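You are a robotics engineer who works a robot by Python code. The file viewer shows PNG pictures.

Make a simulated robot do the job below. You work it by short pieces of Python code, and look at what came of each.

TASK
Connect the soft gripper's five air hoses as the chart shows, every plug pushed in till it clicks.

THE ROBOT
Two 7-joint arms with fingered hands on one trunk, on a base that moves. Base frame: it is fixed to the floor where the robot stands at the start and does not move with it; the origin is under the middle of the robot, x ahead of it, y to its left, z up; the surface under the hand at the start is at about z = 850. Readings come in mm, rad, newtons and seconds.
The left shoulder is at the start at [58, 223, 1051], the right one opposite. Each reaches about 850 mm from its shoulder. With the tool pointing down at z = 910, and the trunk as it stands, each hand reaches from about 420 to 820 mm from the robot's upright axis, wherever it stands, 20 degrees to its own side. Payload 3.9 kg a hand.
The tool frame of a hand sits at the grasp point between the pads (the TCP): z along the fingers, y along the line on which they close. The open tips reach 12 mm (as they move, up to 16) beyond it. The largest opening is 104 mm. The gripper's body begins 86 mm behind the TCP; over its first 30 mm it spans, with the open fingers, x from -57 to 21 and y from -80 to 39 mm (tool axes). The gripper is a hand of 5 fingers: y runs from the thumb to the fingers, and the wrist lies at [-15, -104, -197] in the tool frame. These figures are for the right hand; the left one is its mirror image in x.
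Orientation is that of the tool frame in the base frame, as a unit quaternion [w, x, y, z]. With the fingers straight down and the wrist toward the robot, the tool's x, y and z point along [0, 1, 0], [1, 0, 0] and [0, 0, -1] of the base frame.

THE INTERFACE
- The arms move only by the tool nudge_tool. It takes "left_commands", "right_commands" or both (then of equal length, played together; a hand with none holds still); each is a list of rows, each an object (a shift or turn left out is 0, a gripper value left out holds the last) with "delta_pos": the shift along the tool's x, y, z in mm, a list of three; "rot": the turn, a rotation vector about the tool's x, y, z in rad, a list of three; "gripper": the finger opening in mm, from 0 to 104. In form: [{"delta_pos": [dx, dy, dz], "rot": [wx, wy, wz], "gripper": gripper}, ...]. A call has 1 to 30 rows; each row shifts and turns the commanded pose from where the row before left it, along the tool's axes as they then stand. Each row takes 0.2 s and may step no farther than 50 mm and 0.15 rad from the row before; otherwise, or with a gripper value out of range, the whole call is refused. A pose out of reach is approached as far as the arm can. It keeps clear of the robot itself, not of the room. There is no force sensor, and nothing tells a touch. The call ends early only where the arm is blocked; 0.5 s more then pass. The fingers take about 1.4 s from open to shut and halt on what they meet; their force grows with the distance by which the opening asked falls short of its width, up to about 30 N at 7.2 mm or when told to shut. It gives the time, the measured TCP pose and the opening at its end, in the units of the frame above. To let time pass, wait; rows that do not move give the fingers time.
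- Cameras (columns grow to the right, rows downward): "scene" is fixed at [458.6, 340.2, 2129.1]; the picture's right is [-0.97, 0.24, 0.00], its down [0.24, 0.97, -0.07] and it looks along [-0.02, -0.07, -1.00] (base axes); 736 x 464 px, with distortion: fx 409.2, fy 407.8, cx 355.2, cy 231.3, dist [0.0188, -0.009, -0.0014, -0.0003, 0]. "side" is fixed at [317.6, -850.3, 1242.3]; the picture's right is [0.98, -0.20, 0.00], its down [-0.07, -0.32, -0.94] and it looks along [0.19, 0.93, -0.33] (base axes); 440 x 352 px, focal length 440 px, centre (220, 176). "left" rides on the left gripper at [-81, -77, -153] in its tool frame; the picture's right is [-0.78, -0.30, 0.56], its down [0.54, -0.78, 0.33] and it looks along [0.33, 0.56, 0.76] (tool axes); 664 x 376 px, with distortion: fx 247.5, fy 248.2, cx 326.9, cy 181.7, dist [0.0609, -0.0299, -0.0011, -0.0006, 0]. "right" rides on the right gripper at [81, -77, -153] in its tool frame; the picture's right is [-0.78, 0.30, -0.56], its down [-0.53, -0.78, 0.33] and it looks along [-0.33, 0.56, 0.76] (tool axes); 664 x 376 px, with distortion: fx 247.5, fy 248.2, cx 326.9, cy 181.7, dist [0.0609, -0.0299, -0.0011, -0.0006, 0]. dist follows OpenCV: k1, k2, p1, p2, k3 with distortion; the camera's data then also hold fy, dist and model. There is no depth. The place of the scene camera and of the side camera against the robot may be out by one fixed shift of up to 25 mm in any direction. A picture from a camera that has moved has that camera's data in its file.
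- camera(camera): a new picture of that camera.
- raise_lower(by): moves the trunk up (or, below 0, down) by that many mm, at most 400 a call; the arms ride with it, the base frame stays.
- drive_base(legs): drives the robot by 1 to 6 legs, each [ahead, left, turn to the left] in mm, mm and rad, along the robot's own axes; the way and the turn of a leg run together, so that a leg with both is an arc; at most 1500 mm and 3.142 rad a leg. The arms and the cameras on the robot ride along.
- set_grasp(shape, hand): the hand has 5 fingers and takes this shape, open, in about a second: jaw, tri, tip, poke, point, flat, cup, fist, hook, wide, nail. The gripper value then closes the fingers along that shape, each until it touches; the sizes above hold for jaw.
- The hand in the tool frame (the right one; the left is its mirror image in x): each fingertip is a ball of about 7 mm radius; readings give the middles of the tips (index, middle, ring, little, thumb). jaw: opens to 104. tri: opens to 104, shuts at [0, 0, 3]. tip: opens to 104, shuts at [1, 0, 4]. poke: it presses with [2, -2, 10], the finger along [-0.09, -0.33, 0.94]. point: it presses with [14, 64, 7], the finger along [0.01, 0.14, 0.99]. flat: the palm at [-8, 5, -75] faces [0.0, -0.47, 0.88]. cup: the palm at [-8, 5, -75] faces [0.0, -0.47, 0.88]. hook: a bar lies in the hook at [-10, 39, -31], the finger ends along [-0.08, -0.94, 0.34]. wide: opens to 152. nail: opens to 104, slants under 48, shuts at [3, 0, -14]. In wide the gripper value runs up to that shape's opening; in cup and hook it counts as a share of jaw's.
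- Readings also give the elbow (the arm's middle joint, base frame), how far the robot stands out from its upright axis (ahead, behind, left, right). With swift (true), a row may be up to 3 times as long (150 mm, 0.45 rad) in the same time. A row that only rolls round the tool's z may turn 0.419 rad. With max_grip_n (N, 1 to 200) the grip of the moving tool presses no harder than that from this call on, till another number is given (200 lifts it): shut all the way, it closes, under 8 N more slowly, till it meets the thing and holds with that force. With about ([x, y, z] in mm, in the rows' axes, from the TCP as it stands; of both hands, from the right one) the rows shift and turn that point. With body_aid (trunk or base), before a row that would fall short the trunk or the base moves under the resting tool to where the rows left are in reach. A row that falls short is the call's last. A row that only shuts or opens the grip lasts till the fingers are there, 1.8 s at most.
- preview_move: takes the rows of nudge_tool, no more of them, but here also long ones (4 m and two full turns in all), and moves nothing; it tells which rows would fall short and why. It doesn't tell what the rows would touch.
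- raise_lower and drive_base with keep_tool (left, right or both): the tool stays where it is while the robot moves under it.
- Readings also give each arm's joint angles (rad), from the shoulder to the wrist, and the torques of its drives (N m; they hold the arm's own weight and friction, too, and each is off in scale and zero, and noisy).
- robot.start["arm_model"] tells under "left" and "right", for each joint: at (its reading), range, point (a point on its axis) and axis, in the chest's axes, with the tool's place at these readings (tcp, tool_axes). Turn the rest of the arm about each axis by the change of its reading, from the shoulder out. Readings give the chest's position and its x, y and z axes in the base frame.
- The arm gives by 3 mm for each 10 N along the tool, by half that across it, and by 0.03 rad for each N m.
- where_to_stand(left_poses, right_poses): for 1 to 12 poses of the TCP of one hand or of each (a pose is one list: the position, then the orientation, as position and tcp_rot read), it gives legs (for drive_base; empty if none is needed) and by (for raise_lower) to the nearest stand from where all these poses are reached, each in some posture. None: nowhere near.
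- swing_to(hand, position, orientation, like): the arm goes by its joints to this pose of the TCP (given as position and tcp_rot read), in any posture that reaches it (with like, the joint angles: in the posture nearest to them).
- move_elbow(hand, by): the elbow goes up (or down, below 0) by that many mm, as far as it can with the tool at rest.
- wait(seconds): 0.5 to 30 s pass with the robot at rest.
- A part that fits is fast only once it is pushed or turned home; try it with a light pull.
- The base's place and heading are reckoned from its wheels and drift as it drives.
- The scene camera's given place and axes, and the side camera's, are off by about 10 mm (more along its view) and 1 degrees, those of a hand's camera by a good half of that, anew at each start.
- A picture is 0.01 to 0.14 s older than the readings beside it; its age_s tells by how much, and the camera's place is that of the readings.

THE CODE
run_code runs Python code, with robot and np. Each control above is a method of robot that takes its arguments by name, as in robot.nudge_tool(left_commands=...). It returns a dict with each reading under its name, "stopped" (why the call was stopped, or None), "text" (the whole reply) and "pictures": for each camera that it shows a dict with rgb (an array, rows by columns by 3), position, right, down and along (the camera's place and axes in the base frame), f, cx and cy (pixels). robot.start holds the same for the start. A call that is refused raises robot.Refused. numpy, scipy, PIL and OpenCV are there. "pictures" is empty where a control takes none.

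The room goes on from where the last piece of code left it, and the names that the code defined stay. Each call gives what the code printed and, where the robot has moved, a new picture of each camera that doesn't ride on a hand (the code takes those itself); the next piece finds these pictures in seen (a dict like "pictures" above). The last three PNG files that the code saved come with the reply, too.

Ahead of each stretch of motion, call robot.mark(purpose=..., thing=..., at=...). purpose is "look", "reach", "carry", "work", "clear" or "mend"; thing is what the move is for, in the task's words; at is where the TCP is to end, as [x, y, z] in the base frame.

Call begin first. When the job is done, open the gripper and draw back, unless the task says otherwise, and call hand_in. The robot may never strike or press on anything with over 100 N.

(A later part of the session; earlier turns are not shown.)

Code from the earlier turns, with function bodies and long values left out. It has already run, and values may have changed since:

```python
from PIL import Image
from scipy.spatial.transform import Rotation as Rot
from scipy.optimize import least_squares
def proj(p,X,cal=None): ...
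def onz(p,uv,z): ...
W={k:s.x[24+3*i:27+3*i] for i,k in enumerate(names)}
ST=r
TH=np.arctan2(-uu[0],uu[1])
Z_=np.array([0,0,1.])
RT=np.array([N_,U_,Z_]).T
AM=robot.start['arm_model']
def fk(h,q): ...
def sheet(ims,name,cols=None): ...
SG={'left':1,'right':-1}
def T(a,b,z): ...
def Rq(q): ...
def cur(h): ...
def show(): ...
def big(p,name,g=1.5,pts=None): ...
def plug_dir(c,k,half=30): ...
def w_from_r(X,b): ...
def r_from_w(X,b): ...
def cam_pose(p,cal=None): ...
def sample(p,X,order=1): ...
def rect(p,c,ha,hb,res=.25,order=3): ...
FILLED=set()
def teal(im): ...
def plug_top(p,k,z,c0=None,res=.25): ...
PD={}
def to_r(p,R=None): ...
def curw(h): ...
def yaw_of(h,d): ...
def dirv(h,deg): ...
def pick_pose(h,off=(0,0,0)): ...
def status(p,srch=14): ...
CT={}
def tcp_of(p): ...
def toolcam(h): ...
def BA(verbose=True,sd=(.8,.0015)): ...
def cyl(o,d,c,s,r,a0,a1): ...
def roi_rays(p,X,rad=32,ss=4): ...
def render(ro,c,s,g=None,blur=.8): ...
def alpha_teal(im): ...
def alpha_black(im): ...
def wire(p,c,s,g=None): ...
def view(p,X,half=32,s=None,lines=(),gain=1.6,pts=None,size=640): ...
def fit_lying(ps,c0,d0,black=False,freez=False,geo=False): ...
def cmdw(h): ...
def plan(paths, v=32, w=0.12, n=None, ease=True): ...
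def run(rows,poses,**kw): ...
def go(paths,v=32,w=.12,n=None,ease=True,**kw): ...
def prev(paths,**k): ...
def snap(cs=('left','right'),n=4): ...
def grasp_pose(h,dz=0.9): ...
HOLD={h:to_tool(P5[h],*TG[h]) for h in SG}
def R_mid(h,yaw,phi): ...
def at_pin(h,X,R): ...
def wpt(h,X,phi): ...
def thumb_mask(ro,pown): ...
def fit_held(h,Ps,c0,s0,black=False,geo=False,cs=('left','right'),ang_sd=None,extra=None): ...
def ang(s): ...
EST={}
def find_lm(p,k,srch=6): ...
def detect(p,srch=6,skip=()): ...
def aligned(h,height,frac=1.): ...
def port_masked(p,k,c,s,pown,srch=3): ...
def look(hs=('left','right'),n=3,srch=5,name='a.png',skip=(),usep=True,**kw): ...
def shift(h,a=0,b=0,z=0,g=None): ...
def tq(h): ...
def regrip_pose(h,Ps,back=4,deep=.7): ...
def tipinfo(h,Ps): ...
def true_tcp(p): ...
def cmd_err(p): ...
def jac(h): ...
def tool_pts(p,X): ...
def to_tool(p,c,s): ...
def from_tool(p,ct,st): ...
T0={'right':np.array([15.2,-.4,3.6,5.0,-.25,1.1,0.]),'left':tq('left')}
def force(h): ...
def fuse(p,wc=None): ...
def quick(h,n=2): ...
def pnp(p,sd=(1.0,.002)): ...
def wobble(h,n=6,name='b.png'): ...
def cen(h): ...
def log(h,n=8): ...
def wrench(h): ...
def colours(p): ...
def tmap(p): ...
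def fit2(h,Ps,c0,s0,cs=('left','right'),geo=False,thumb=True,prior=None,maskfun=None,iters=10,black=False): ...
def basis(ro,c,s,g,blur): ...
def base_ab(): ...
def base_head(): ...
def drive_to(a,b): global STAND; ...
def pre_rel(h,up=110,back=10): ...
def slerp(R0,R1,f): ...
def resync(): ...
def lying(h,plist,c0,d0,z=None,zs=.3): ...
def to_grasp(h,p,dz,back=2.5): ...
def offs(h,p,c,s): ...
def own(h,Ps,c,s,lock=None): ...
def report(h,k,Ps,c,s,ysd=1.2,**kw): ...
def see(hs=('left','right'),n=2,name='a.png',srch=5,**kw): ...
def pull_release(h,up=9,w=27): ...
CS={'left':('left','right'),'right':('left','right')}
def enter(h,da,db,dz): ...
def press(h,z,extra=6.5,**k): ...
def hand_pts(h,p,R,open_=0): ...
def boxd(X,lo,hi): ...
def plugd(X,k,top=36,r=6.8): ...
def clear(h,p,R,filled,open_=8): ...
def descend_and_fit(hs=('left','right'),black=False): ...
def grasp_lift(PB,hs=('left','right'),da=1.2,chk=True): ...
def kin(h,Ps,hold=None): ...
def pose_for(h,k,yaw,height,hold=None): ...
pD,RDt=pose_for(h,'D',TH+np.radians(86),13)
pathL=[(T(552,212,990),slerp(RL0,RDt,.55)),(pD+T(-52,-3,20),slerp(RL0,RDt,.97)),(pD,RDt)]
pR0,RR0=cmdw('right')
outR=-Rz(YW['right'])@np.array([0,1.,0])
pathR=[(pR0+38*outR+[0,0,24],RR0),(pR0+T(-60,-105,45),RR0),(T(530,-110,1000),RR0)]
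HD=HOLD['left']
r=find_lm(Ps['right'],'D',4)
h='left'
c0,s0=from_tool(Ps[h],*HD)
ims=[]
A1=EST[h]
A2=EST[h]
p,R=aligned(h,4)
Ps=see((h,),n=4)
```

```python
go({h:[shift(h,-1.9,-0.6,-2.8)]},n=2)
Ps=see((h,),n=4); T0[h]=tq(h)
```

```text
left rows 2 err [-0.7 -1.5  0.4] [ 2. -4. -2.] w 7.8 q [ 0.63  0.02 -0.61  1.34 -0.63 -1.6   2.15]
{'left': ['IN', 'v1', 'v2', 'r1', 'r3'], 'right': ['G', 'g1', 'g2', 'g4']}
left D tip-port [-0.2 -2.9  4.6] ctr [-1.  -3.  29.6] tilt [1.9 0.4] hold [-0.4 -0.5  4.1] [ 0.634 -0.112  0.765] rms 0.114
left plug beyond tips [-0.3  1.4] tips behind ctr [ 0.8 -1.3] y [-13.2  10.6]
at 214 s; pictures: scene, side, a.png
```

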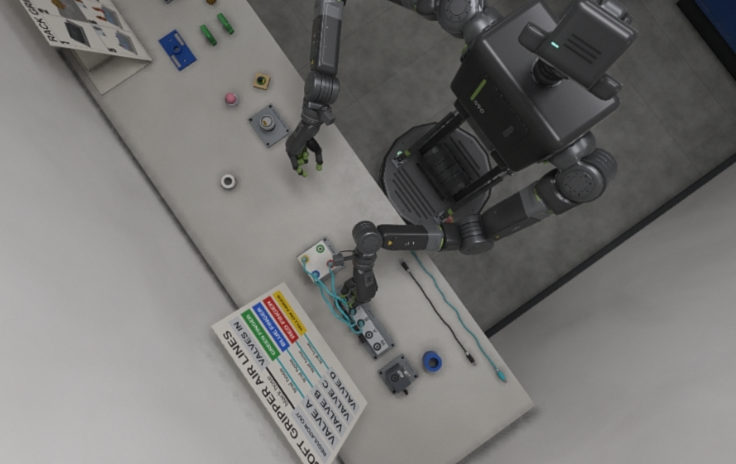

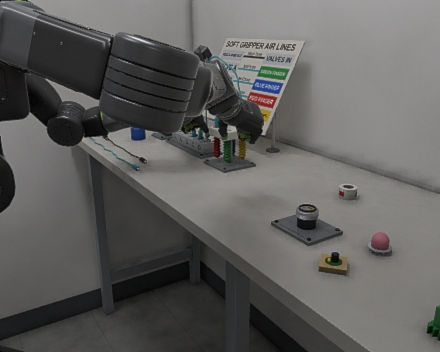

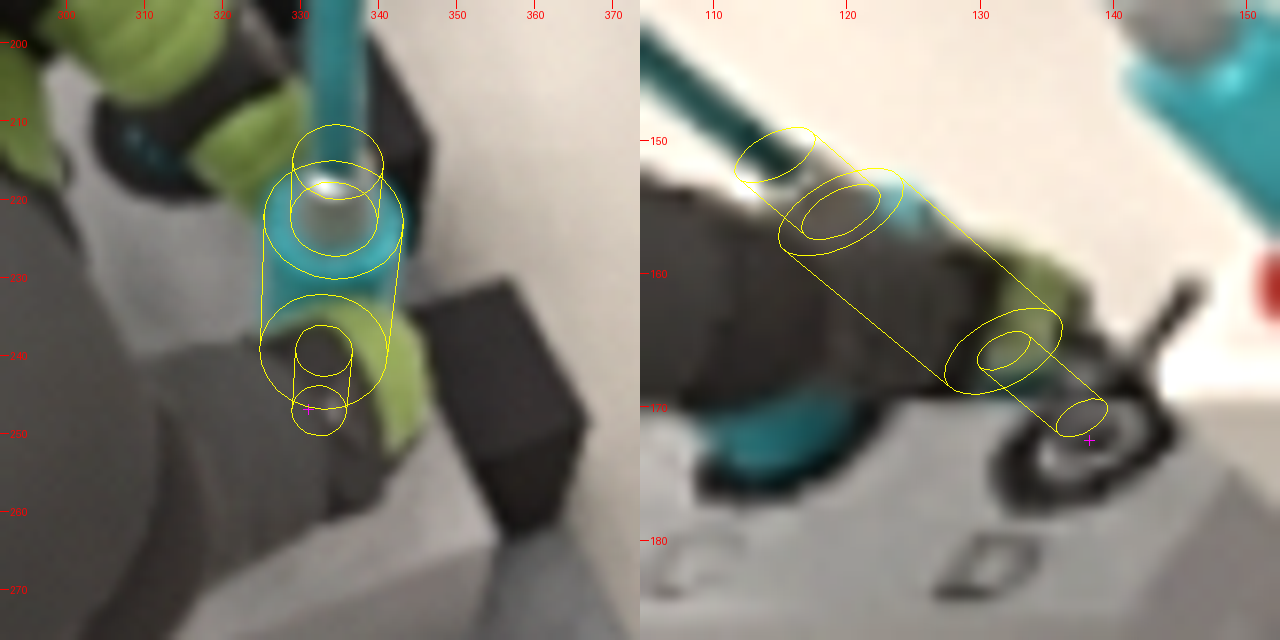

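```python
def U(v): v=np.array(v,float); return v/np.linalg.norm(v)
HD=(np.array([1.2,0.95,7.1]),U([0.643,-0.114,0.757])); HOLD[h]=HD
kin(h,Ps,HD); report(h,'D',Ps,*from_tool(Ps[h],*HD),cs=(h,)); HOLD[h]=HD
c0,s0=from_tool(Ps[h],*HD)
sheet([view(Ps['right'],c0+15*s0,16,gain=2.4),view(Ps['right'],c0+15*s0,16,gain=2.4,lines=wire(Ps['right'],c0,s0),pts=[proj(Ps['right'],W['D'])])],'a.png',2)
```

```text
left D kin tip-port [ 0.4 -1.1  1.4] ctr [-0.1 -1.3 26.4] tilt [1.2 0.3]
left D tip-port [-0.5 -4.8  4.8] ctr [-1.2 -3.8 29.8] tilt [ 1.5 -2.3] hold [-0.5 -1.2  3.8] [ 0.632 -0.158  0.758] rms 0.054
left plug beyond tips [-0.5  1.2] tips behind ctr [ 1.3 -2. ] y [-13.9   9.9]
at 214 s; pictures: a.png
```

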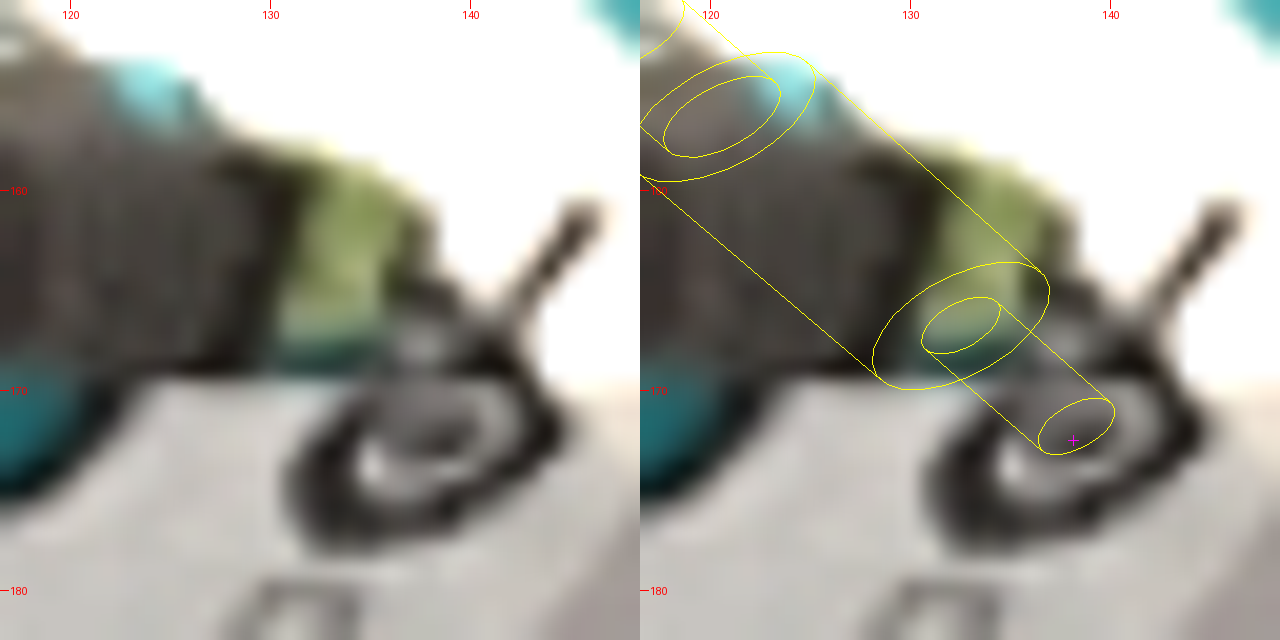

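```python
go({h:[shift(h,-0.4,1.2,-0.6),shift(h,-0.4,1.2,-6.0)]},n=3); print('F',force(h))
Ps=see((h,),n=4,cs=(h,)); kin(h,Ps,HD); HOLD[h]=HD
```

```text
left rows 3 err [-1.2 -1.9  2.1] [ 0. -6. -1.] w 8.5 q [ 0.62  0.03 -0.61  1.33 -0.63 -1.58  2.16]
F [-2.8 -1.6  4.3]
{'left': ['IN', 'v1', 'v2', 'r1', 'r3'], 'right': ['G', 'g1', 'g2', 'g4', 'v1']}
left D tip-port [-2.  -3.5 -1.7] ctr [-1.4 -2.  23.3] tilt [-1.4 -3.5] hold [ 0.2 -0.1  5.7] [ 0.668 -0.182  0.722] rms 0.047
left plug beyond tips [-0.4  1.5] tips behind ctr [4.4 0.8] y [-12.9  11.1]
left D kin tip-port [-0.5 -0.6 -3.3] ctr [-1.1 -0.8 21.7] tilt [1.3 0.3]
at 215 s; pictures: scene, side, a.png
```

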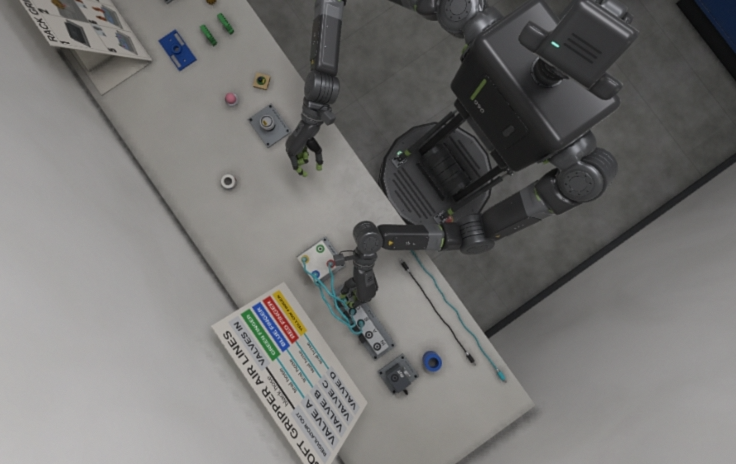

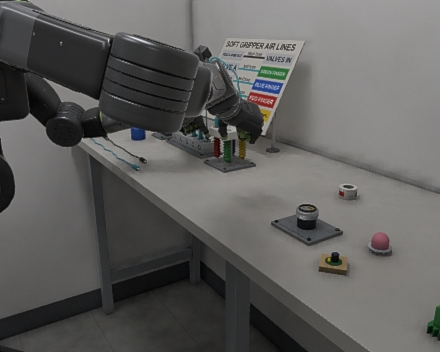

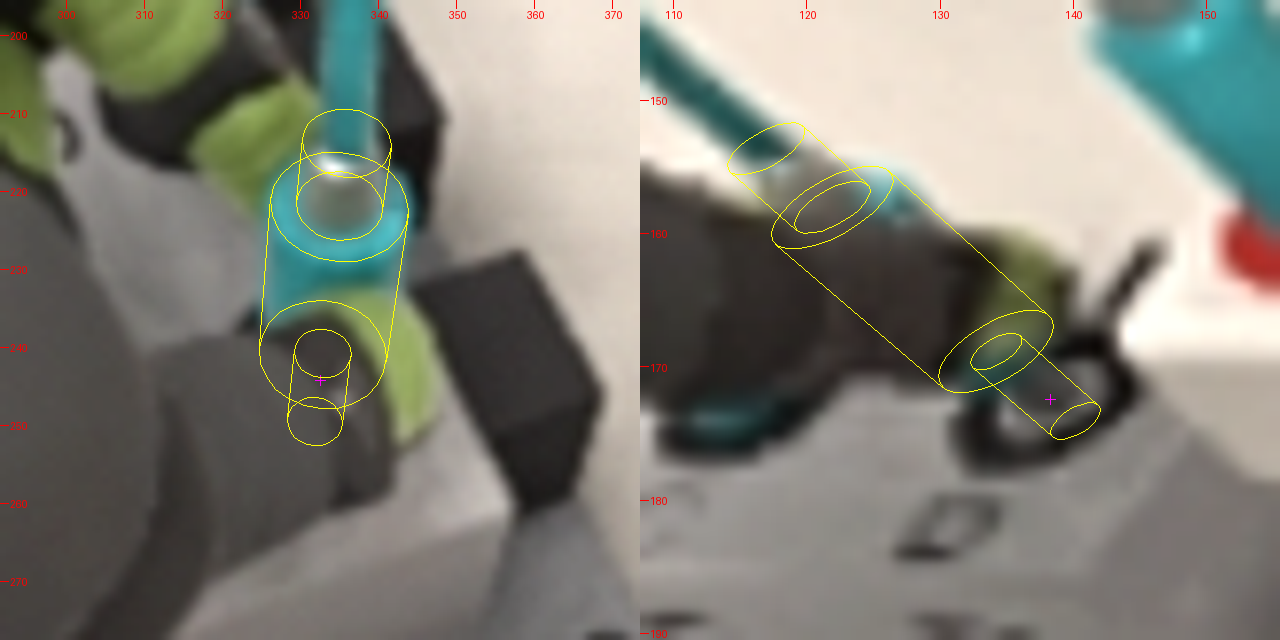

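```python
go({h:[shift(h,0.3,-0.7,-(21.7-13.2+6.8))]},n=5,max_grip_n=19); print('F',force(h))
Ps=see((h,),n=4,cs=(h,)); kin(h,Ps,HD); HOLD[h]=HD
```

```text
left rows 5 err [-2.4 -2.2  6.1] [ -0. -13.  -3.] w 7.5 q [ 0.61  0.02 -0.62  1.3  -0.65 -1.56  2.19]
F [-3.6 -0.8 10.2]
{'left': ['IN', 'v1', 'v2', 'r1', 'r3'], 'right': ['G', 'g1', 'g2', 'g4']}
left D tip-port [ -2.3  -4.  -10.6] ctr [-0.9 -2.7 14.3] tilt [-3.1 -3. ] hold [-0.9  0.6  4.7] [ 0.696 -0.176  0.696] rms 0.041
left plug beyond tips [-0.8  1.5] tips behind ctr [ 1.9 -0. ] y [-11.  11.]
left D kin tip-port [ -0.1  -1.8 -13.8] ctr [-0.8 -1.9 11.1] tilt [1.7 0.3]
at 217 s; pictures: scene, side, a.png
```

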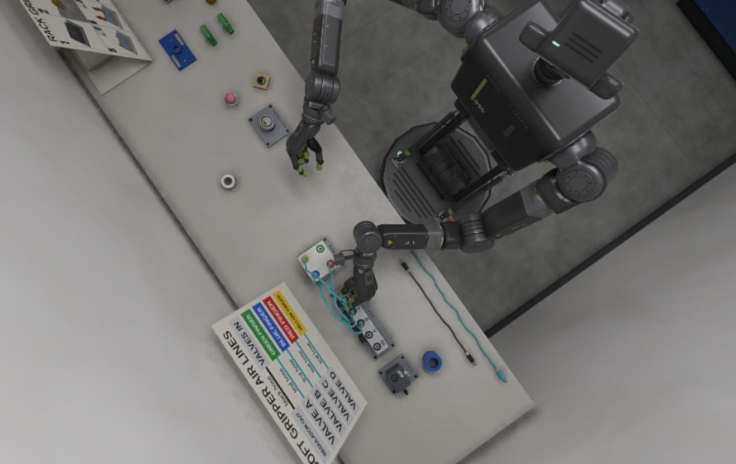

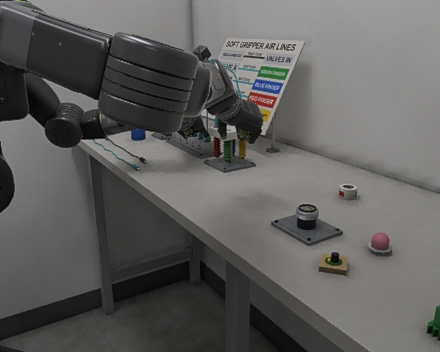

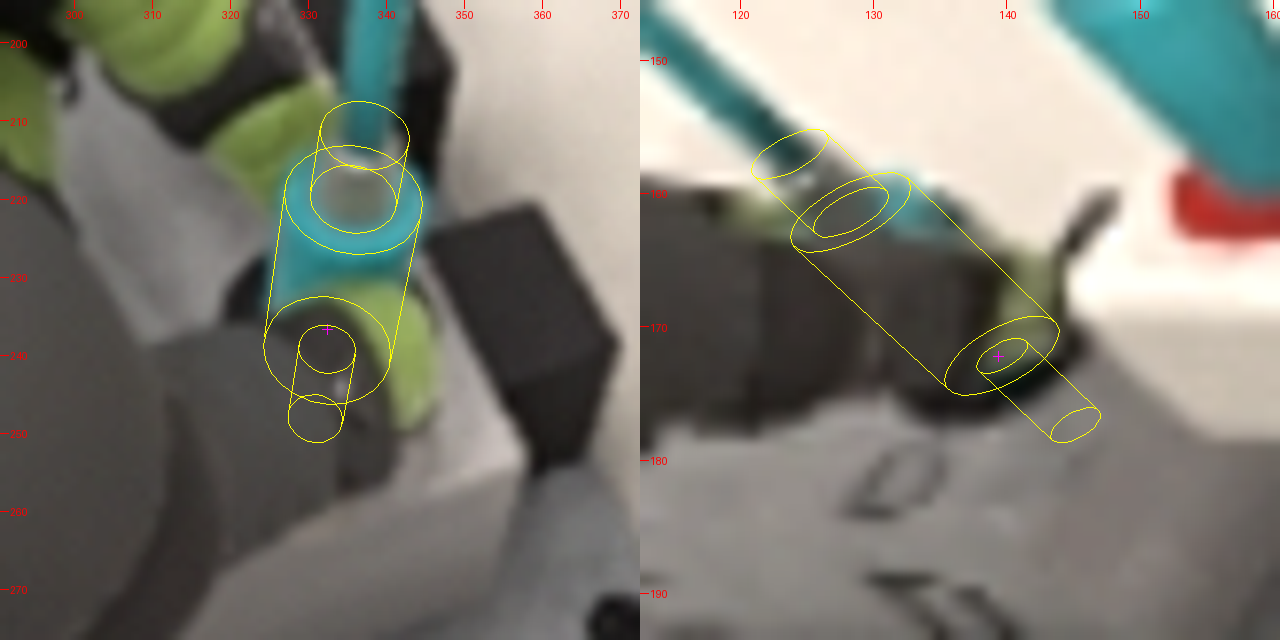

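```python
P1=Ps
go({h:[shift(h,0.3,0.4,-2.4)]},n=2); print('F',force(h))
Ps=see((h,),n=4,cs=(h,)); kin(h,Ps,HD); HOLD[h]=HD
cS=W['D']+[0,0,13]
sheet([view(P['right'],cS,18,gain=2.2,lines=wire(P['right'],cS,-Z_)) for P in (P1,Ps)]+[view(P['left'],cS,24,gain=2.,lines=wire(P['left'],cS,-Z_)) for P in (P1,Ps)],'a.png',2)
```

```text
left rows 2 err [-3.1 -2.2  8.1] [  1. -17.  -4.] w 7.5 q [ 0.61  0.02 -0.62  1.3  -0.65 -1.55  2.19]
F [-2.3 -1.1 12.1]
{'left': ['IN', 'v1', 'v2', 'r1', 'r3'], 'right': ['G', 'g1', 'g2', 'g4']}
left D tip-port [ -2.3  -3.4 -10.5] ctr [-1.2 -2.3 14.4] tilt [-2.5 -2.6] hold [-1.5  0.6  4.1] [ 0.692 -0.17   0.702] rms 0.037
left plug beyond tips [-0.8  1.5] tips behind ctr [ 1.  -0.7] y [-11.  11.]
left D kin tip-port [ -0.3  -1.3 -14.5] ctr [-1.1 -1.4 10.5] tilt [1.9 0.3]
at 217 s; pictures: scene, side, a.png
```

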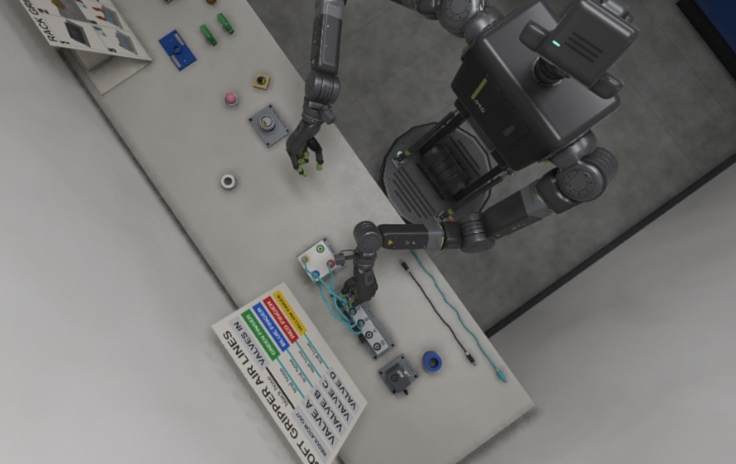

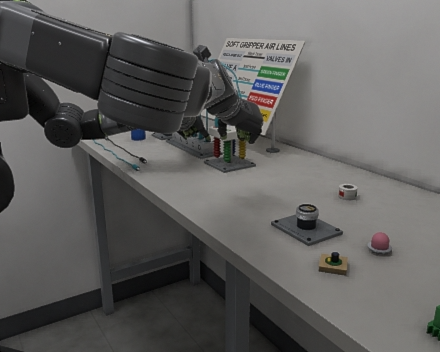

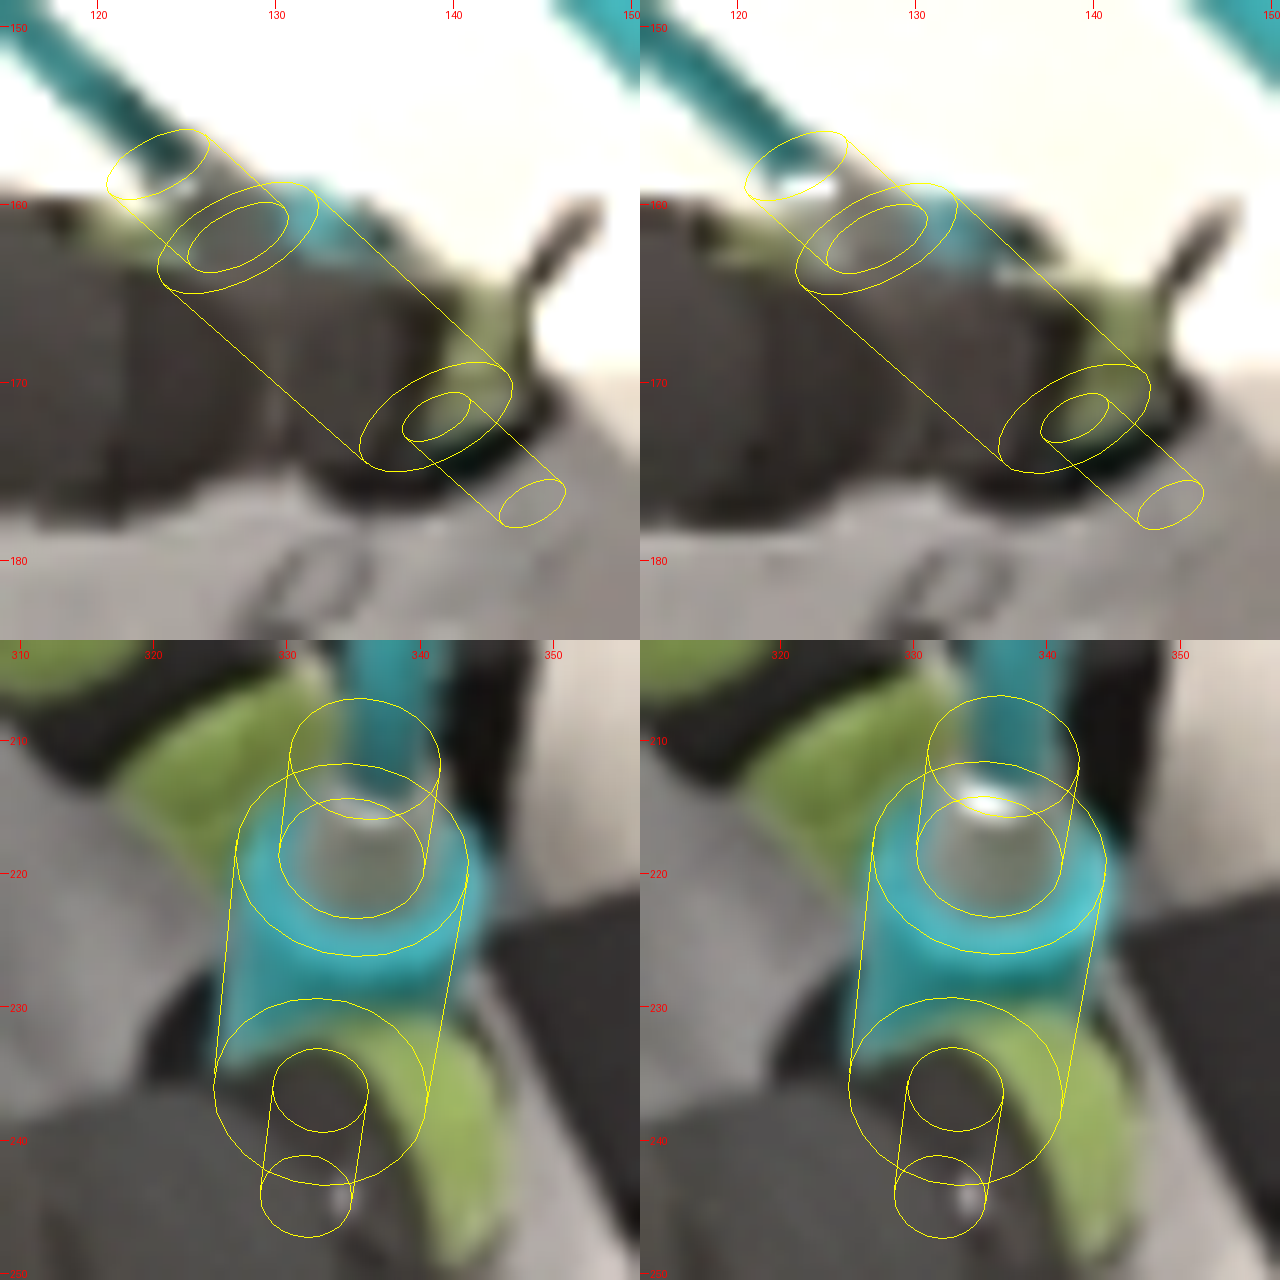

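```python
robot.mark(purpose='work',thing='light pull on the plug in valve D',at=list(W['D']+[0,0,20]))
go({h:[shift(h,0,0.6,11.5)]},n=3); print('F',force(h))
P1=Ps; Ps=see((h,),n=4,cs=(h,)); kin(h,Ps,HD); HOLD[h]=HD
sheet([view(P['right'],cS,18,gain=2.2,lines=wire(P['right'],cS,-Z_)) for P in (P1,Ps)]+[view(P['left'],cS,24,gain=2.,lines=wire(P['left'],cS,-Z_)) for P in (P1,Ps)],'a.png',2)
```

```text
left rows 3 err [-1.2 -2.  -1.2] [-3.  1. -4.] w 6.9 q [ 0.62  0.02 -0.61  1.31 -0.64 -1.57  2.17]
F [-2.3 -2.9 -1.7]
{'left': ['IN', 'v1', 'v2', 'r1', 'r3'], 'right': ['G', 'g1', 'g2', 'g4']}
left D tip-port [ -2.6  -5.2 -10.3] ctr [-1.1 -2.6 14.6] tilt [-3.4 -5.8] hold [-0.2 -0.6  4.8] [ 0.681 -0.221  0.698] rms 0.039
left plug beyond tips [-0.7  0.3] tips behind ctr [5.  0.4] y [-12.3   9.1]
left D kin tip-port [ -0.1  -0.7 -12.9] ctr [-0.5 -0.8 12.1] tilt [0.9 0.1]
at 218 s; pictures: scene, side, a.png
```

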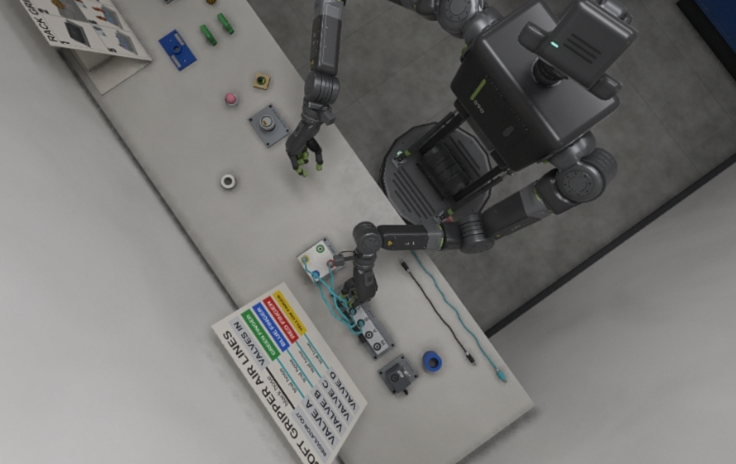

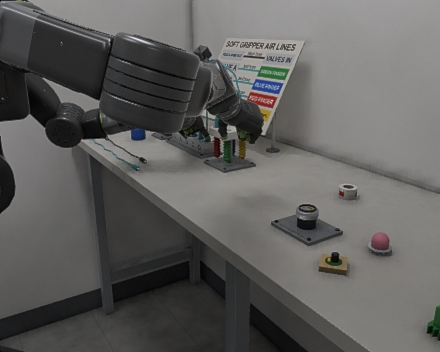

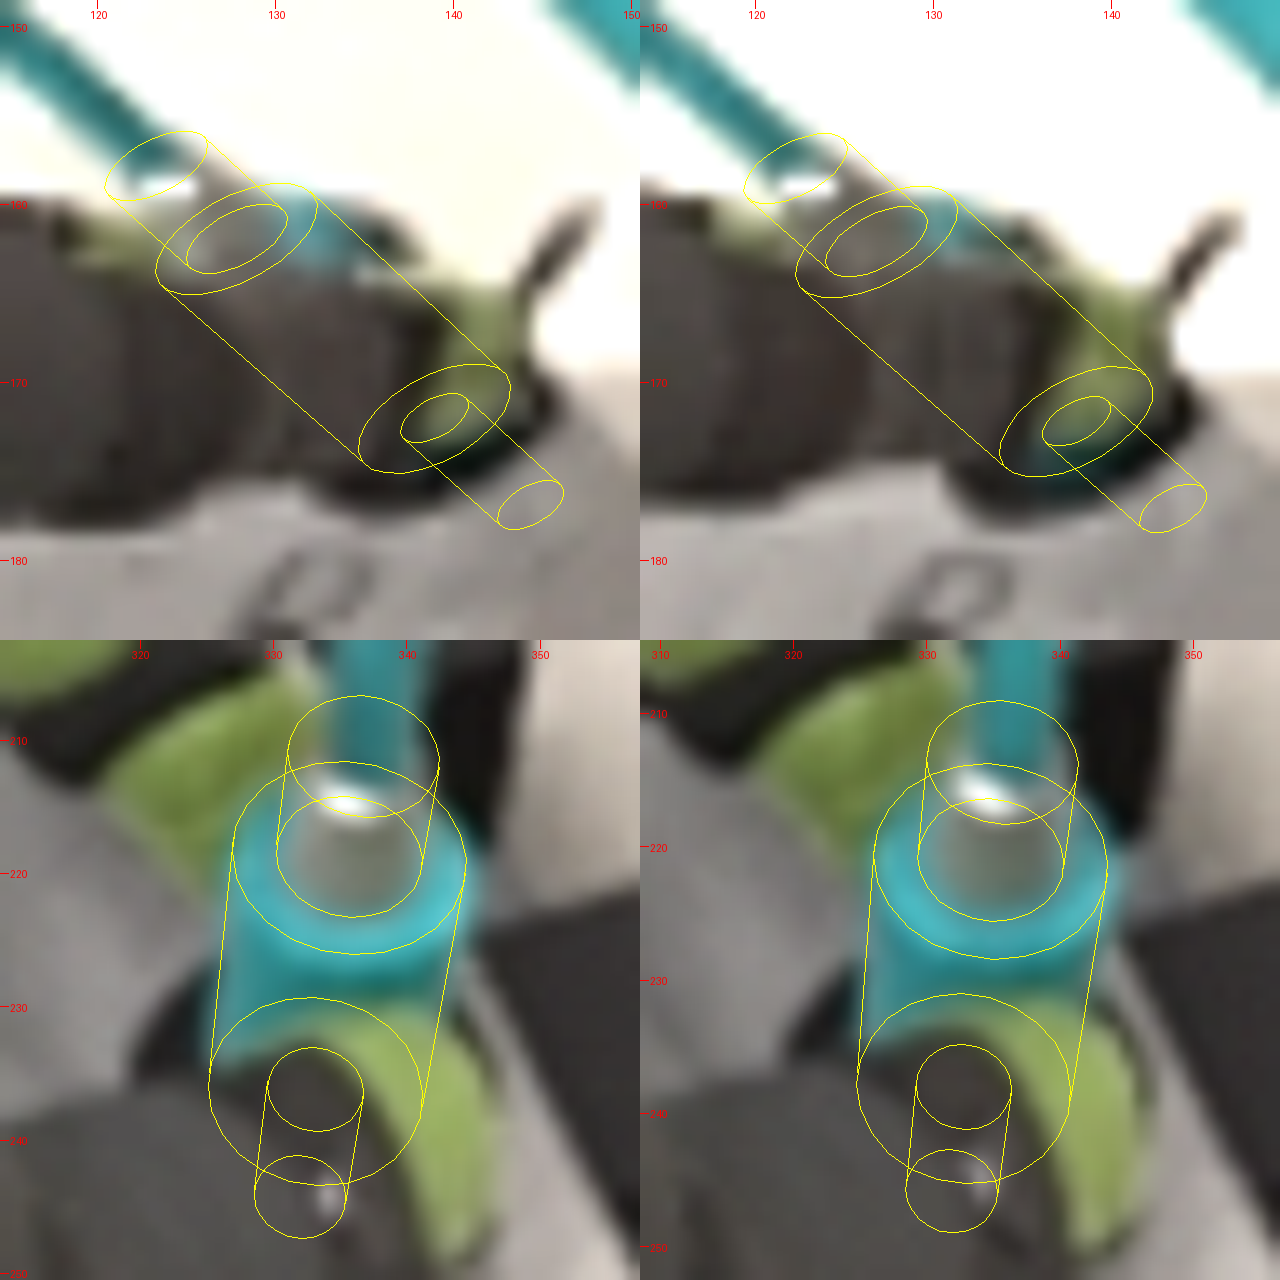

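```python
go({h:[shift(h,0,0.4,2.6)]},n=2); print('F',force(h))
P1=Ps; Ps=see((h,),n=4,cs=(h,)); kin(h,Ps,HD); HOLD[h]=HD
sheet([view(P['right'],cS,18,gain=2.2,lines=wire(P['right'],cS,-Z_)) for P in (P1,Ps)]+[view(P['left'],cS,24,gain=2.,lines=wire(P['left'],cS,-Z_)) for P in (P1,Ps)],'a.png',2)
# left wall check from the earlier left-hand picture
P=Ps['left']; Image.fromarray(P['rgb'].astype(np.uint8)).resize((1328,752)).save('b.png')
```

```text
left rows 2 err [-1.8 -3.  -3.6] [-3.  4. -2.] w 6.6 q [ 0.62  0.02 -0.61  1.31 -0.64 -1.57  2.16]
F [-1.9 -3.3 -6.4]
{'left': ['IN', 'v1', 'v2', 'r1', 'r3'], 'right': ['G', 'g1', 'g2', 'g4']}
left D tip-port [ -2.9  -4.9 -10.1] ctr [-1.1 -2.6 14.8] tilt [-4.  -5.1] hold [ 0.6 -0.9  5.1] [ 0.689 -0.209  0.694] rms 0.047
left plug beyond tips [-1.  1.] tips behind ctr [5.7 0.6] y [-12.6   9.2]
left D kin tip-port [  0.2  -0.6 -11.9] ctr [-0.2 -0.7 13.1] tilt [0.7 0.1]
at 219 s; pictures: scene, side, a.png, b.png
```

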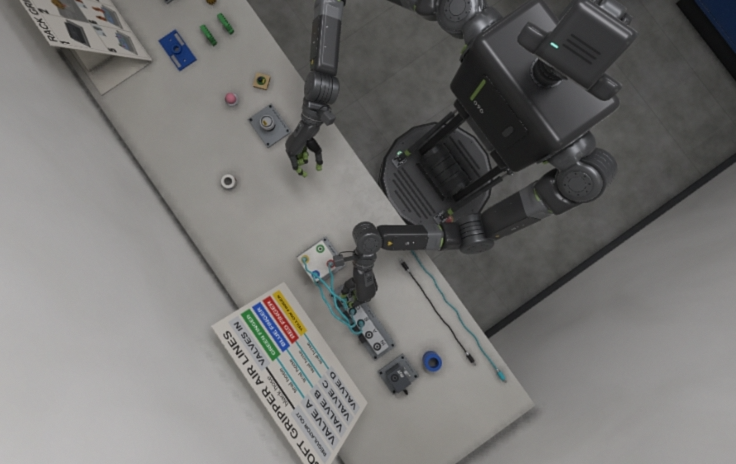

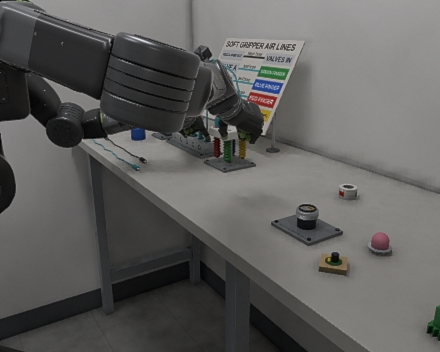

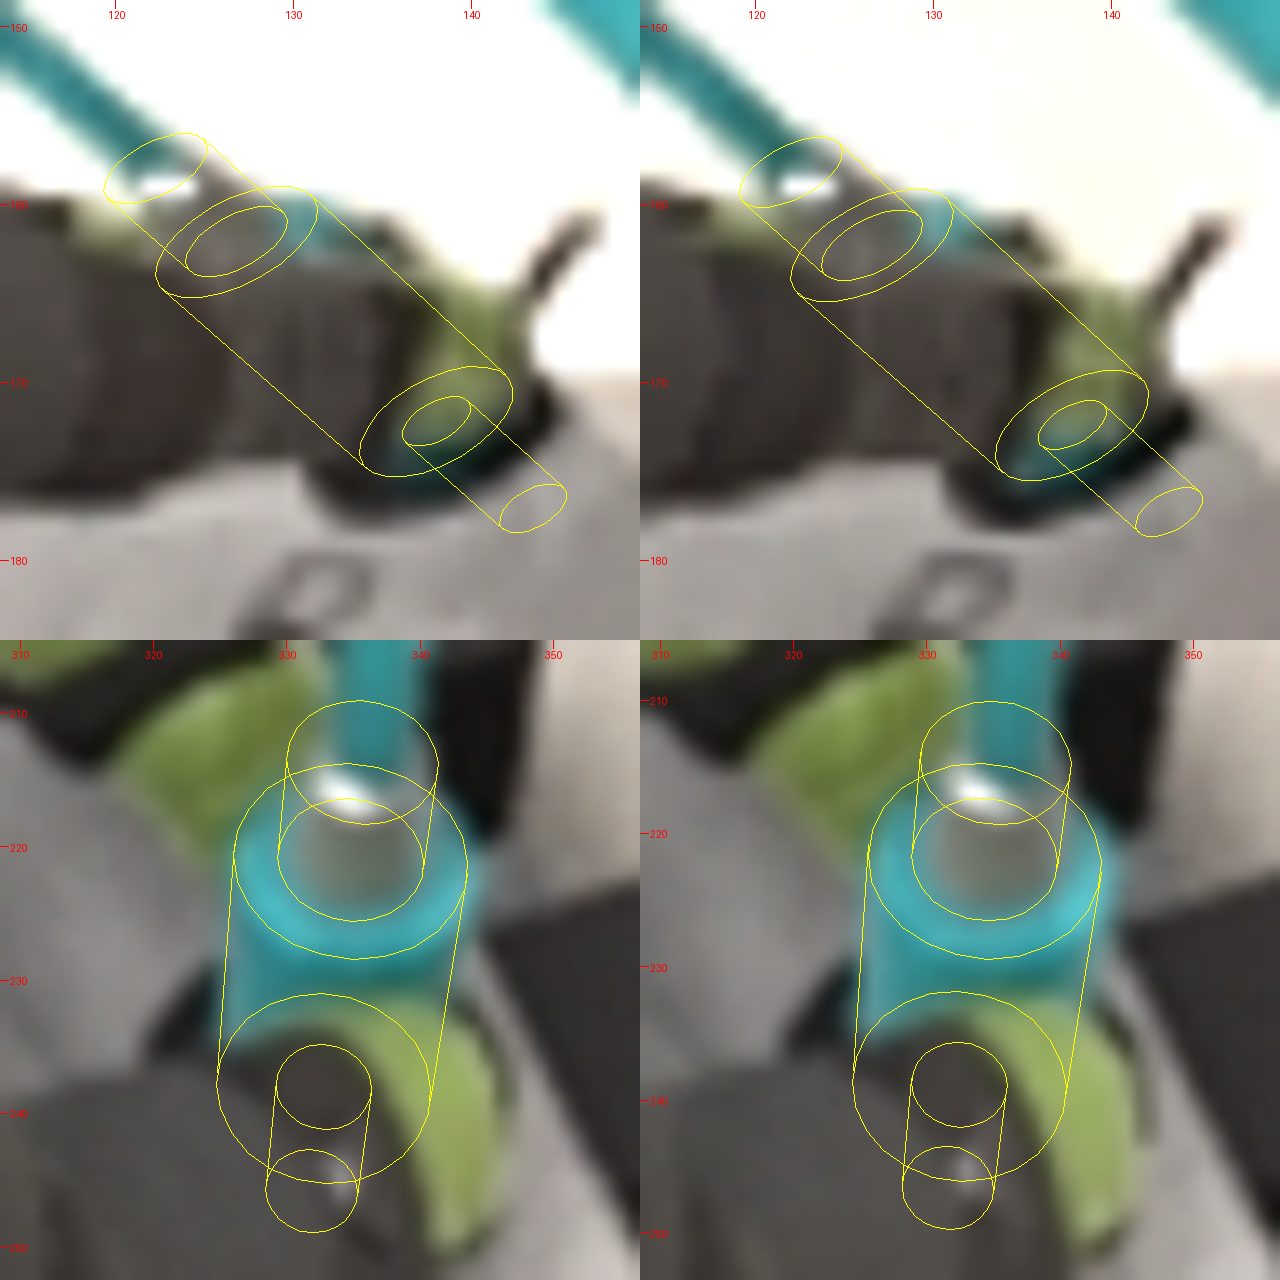

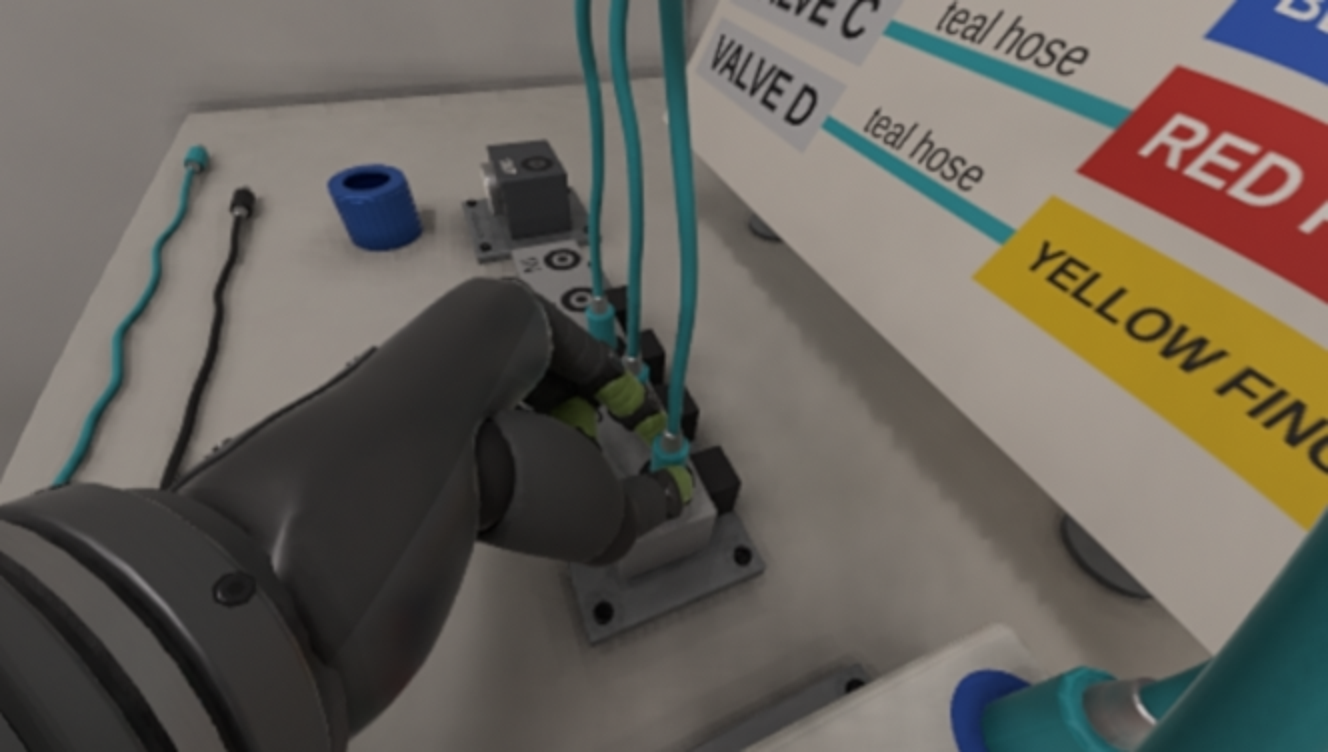

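```python
FILLED.add('D'); robot.mark(purpose='clear',thing='plug in valve D',at=list(W['D']+T(-60,0,40)))
go({h:[shift(h,0,0,-1.5,21)]},n=1)
for uv in [(95,57),(200,48),(330,38.5)]: print((onz(P,uv,850)@RT).round(0))
for uv in [(490,335),(600,266),(730,183)]: print((onz(seen['scene']|{'name':'scene','stand':0},uv,0)@RT).round(0))
print(PD['h4L'][0]@RT,PD['h4L'][1]@RT,PD['h4R'][0]@RT,PD['h4R'][1]@RT)
```

```text
left rows 1 err [ 0.4 -0.3  1. ] [ 1. -8. -3.] w 17.6 q [ 0.62  0.02 -0.61  1.32 -0.64 -1.57  2.16]
[387. 827. 850.]
[587. 834. 850.]
[912. 832. 850.]
[240. 880.   0.]
[-426.  918.    0.]
[-1228.   958.     0.]
[415.552 699.815 856.7  ] [-0.007  1.     0.   ] [417.724 209.256 856.7  ] [ 0.018 -1.     0.   ]
at 220 s; pictures: scene, side
```

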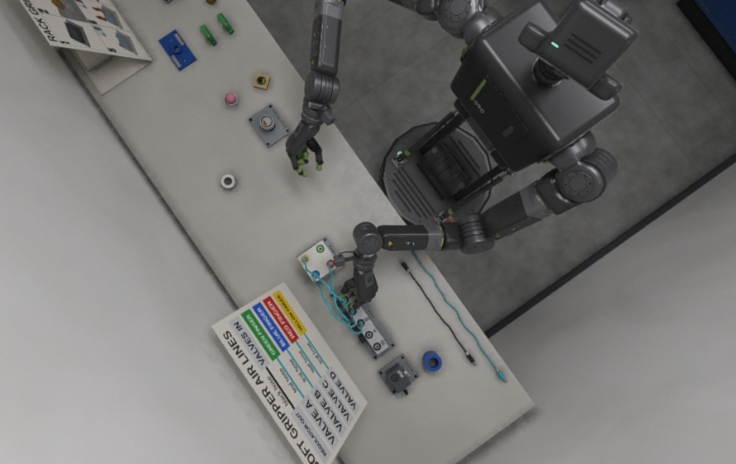

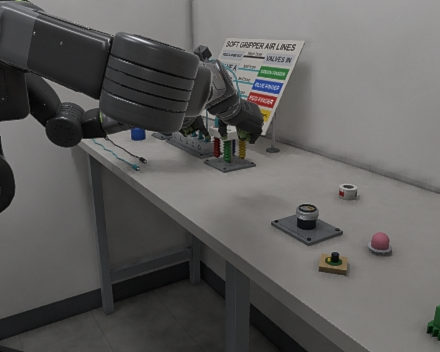

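```python
TG={'left':PD['h4L'],'right':PD['h4R']}; BT=(-50,412); dB=T(*(np.array(BT)-base_ab()),0)
pL0,RL0=cmdw('left'); pR0,RR0=cmdw('right')
pl,Rl=pre_rel('left',95,0); pr_,Rr=pre_rel('right',95,0); print(pl@RT,pr_@RT)
Rm1=R_mid('left',TH+np.radians(50),75); Rm2=R_mid('left',TH+np.radians(15),35)
pathL=[(pL0+T(-42,-2,22),RL0,24),(pL0+T(-100,-5,55),slerp(RL0,Rm1,.35),30),(T(525,265,975),Rm1,34),(T(515,325,968),Rm2,34),(pl,Rl,34)]
pathR=[(T(524,-130,980),slerp(RR0,Rr,.5),34),(pr_,Rr,34)]
prev({'left':pathL,'right':pathR},v=36,w=.13)
for p,R,_ in pathL: print(((p+R@CT['left'][0])@RT).round(0),clear('left',p,R,FILLED,4))
prev({'left':pathL+[(pl-[0,0,97],Rl)],'right':pathR+[(pr_-[0,0,97],Rr)]},v=45,w=.145,ease=False)
```

```text
[517.613 354.553 954.528] [ 519.732 -131.764  954.528]
{'left': 23, 'right': 23} every row is in reach
left 
[ 576.  147. 1091.] {}
[ 513.  156. 1129.] {}
[ 471.  210. 1148.] {}
[ 468.  202. 1105.] {}
[ 442.  189. 1005.] {}
{'left': 23, 'right': 23} every row is in reach
left
at 220 s; pictures: scene, side
```

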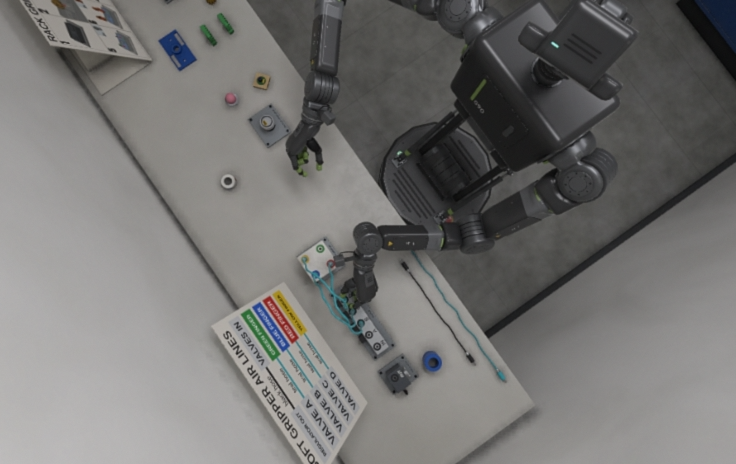

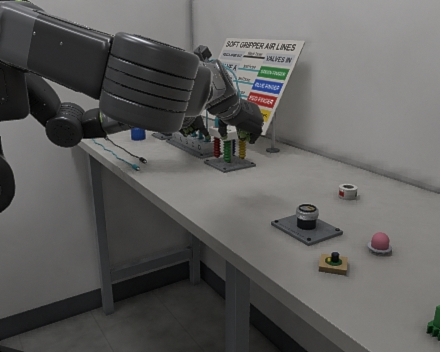

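```python
robot.mark(purpose='reach',thing='last teal hose (valve A to green finger)',at=list(TG['left'][0]))
go({'left':pathL,'right':pathR},v=36,w=.13)
show(); print(ST['stands out'])
```

```text
left rows 23 err [-2.3  0.4  0.2] [ 3. -1.  1.] w 33.4 q [ 0.78  0.64 -1.03  1.96 -0.02 -1.91  0.51]
right rows 23 err [-1.9 -0.3 -0.7] [ 1.  7. -3.] w 30.9 q [ 1.37  0.52 -1.77  1.9   0.5  -1.91  1.09]
t 225.6 base [50.3 67.9] 0.0058 chest [  21.   71. 1242.] travel [-355.0, 36.0]
left [515.3 351.1 954.7] w 33.4 q [ 0.78  0.64 -1.03  1.96 -0.02 -1.91  0.51] elb [ 254.  476. 1051.] tips [-0.3, 23.9, 4.1] [-0.3, -23.5, 3.1]
right [ 514.9 -135.9  953.8] w 30.9 q [ 1.37  0.52 -1.77  1.9   0.5  -1.91  1.09] elb [ 348. -296. 1178.] tips [0.3, 23.3, 4.0] [0.0, -24.9, 3.3]
[517.0, 330.0, 481.0, 434.0]
at 226 s; pictures: scene, side
```

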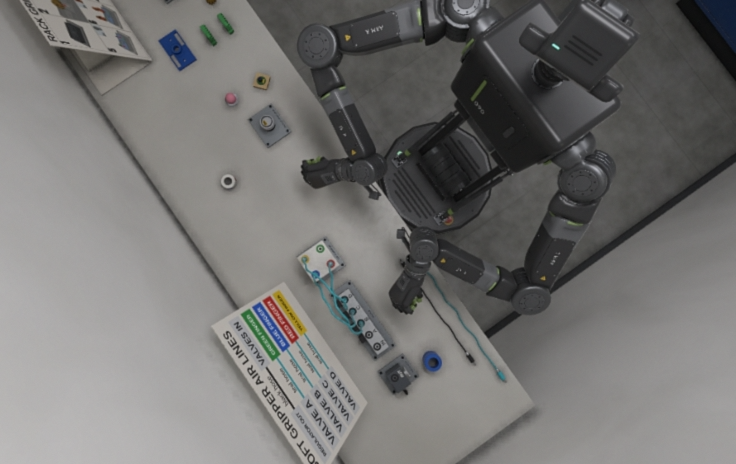

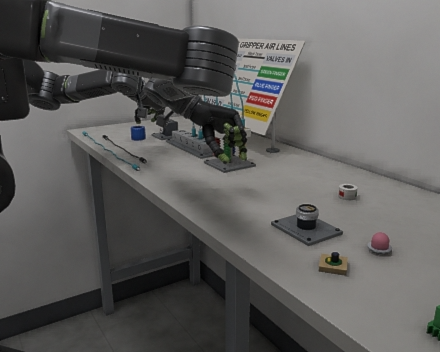

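```python
Ps=snap(n=2)
for g in SG: fuse(Ps[g])
sheet([Image.fromarray(Ps[g]['rgb'].astype(np.uint8)).resize((1328,752)) for g in SG],'b.png',1)
CH_P=np.array(ST['chest position']); CH_R=np.array(ST['chest axes']).T
def selfmotion(h,p,R,q0,q3s):
    rg=np.array(AM[h]['range']); pc=CH_R.T@(np.array(p)-CH_P); Rc=CH_R.T@R; q=q0.copy(); out=[]
    for t in q3s:
        def f(q):
            a,b,_=fk(h,q); return np.r_[(a-pc),300*Rot.from_matrix(b@Rc.T).as_rotvec(),50*(q[2]-t)]
        q=least_squares(f,q).x; el=(CH_R@fk(h,q)[2][3]+CH_P)@RT-np.r_[base_ab(),0]
        print(round(t,2),q.round(2),'margin',round(np.min(np.minimum(q-rg[:,0],rg[:,1]-q)),2),'elbow rel',el.round(0))
qL=np.array(ST['left_joint angles'])
selfmotion('left',*to_r(pl,Rl),qL,[-1.03,-.9,-.75,-.6,-.45,-.3])
selfmotion('left',*to_r(pl-[0,0,97],Rl),qL,[-1.03,-.9,-.75,-.6,-.45,-.3])
```

```text
-1.03 [ 0.78  0.64 -1.03  1.95 -0.01 -1.89  0.51] margin 0.11 elbow rel [ 204.  407. 1054.]
-0.9 [ 0.68  0.59 -0.9   1.95 -0.11 -1.89  0.4 ] margin 0.12 elbow rel [ 192.  393. 1030.]
-0.75 [ 0.57  0.5  -0.75  1.95 -0.23 -1.87  0.26] margin 0.14 elbow rel [ 176.  370. 1002.]
-0.6 [ 0.47  0.39 -0.6   1.95 -0.36 -1.82  0.11] margin 0.19 elbow rel [160. 339. 976.]
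-0.45 [ 0.39  0.25 -0.45  1.95 -0.5  -1.75 -0.05] margin 0.26 elbow rel [143. 298. 953.]
-0.3 [ 0.32  0.08 -0.3   1.95 -0.64 -1.64 -0.22] margin 0.37 elbow rel [126. 245. 937.]
-1.03 [ 0.59  0.58 -1.03  1.77 -0.18 -1.69  0.59] margin 0.31 elbow rel [ 172.  390. 1012.]
-0.9 [ 0.5   0.53 -0.9   1.77 -0.26 -1.67  0.49] margin 0.34 elbow rel [156. 376. 993.]
-0.75 [ 0.41  0.45 -0.75  1.77 -0.37 -1.63  0.37] margin 0.37 elbow rel [138. 354. 971.]
-0.6 [ 0.32  0.35 -0.6   1.77 -0.47 -1.58  0.24] margin 0.43 elbow rel [119. 325. 951.]
-0.45 [ 0.24  0.23 -0.45  1.77 -0.58 -1.5   0.11] margin 0.51 elbow rel [100. 289. 934.]
-0.3 [ 0.19  0.08 -0.3   1.77 -0.69 -1.4  -0.03] margin 0.48 elbow rel [ 85. 244. 924.]
at 226 s; pictures: b.png
```

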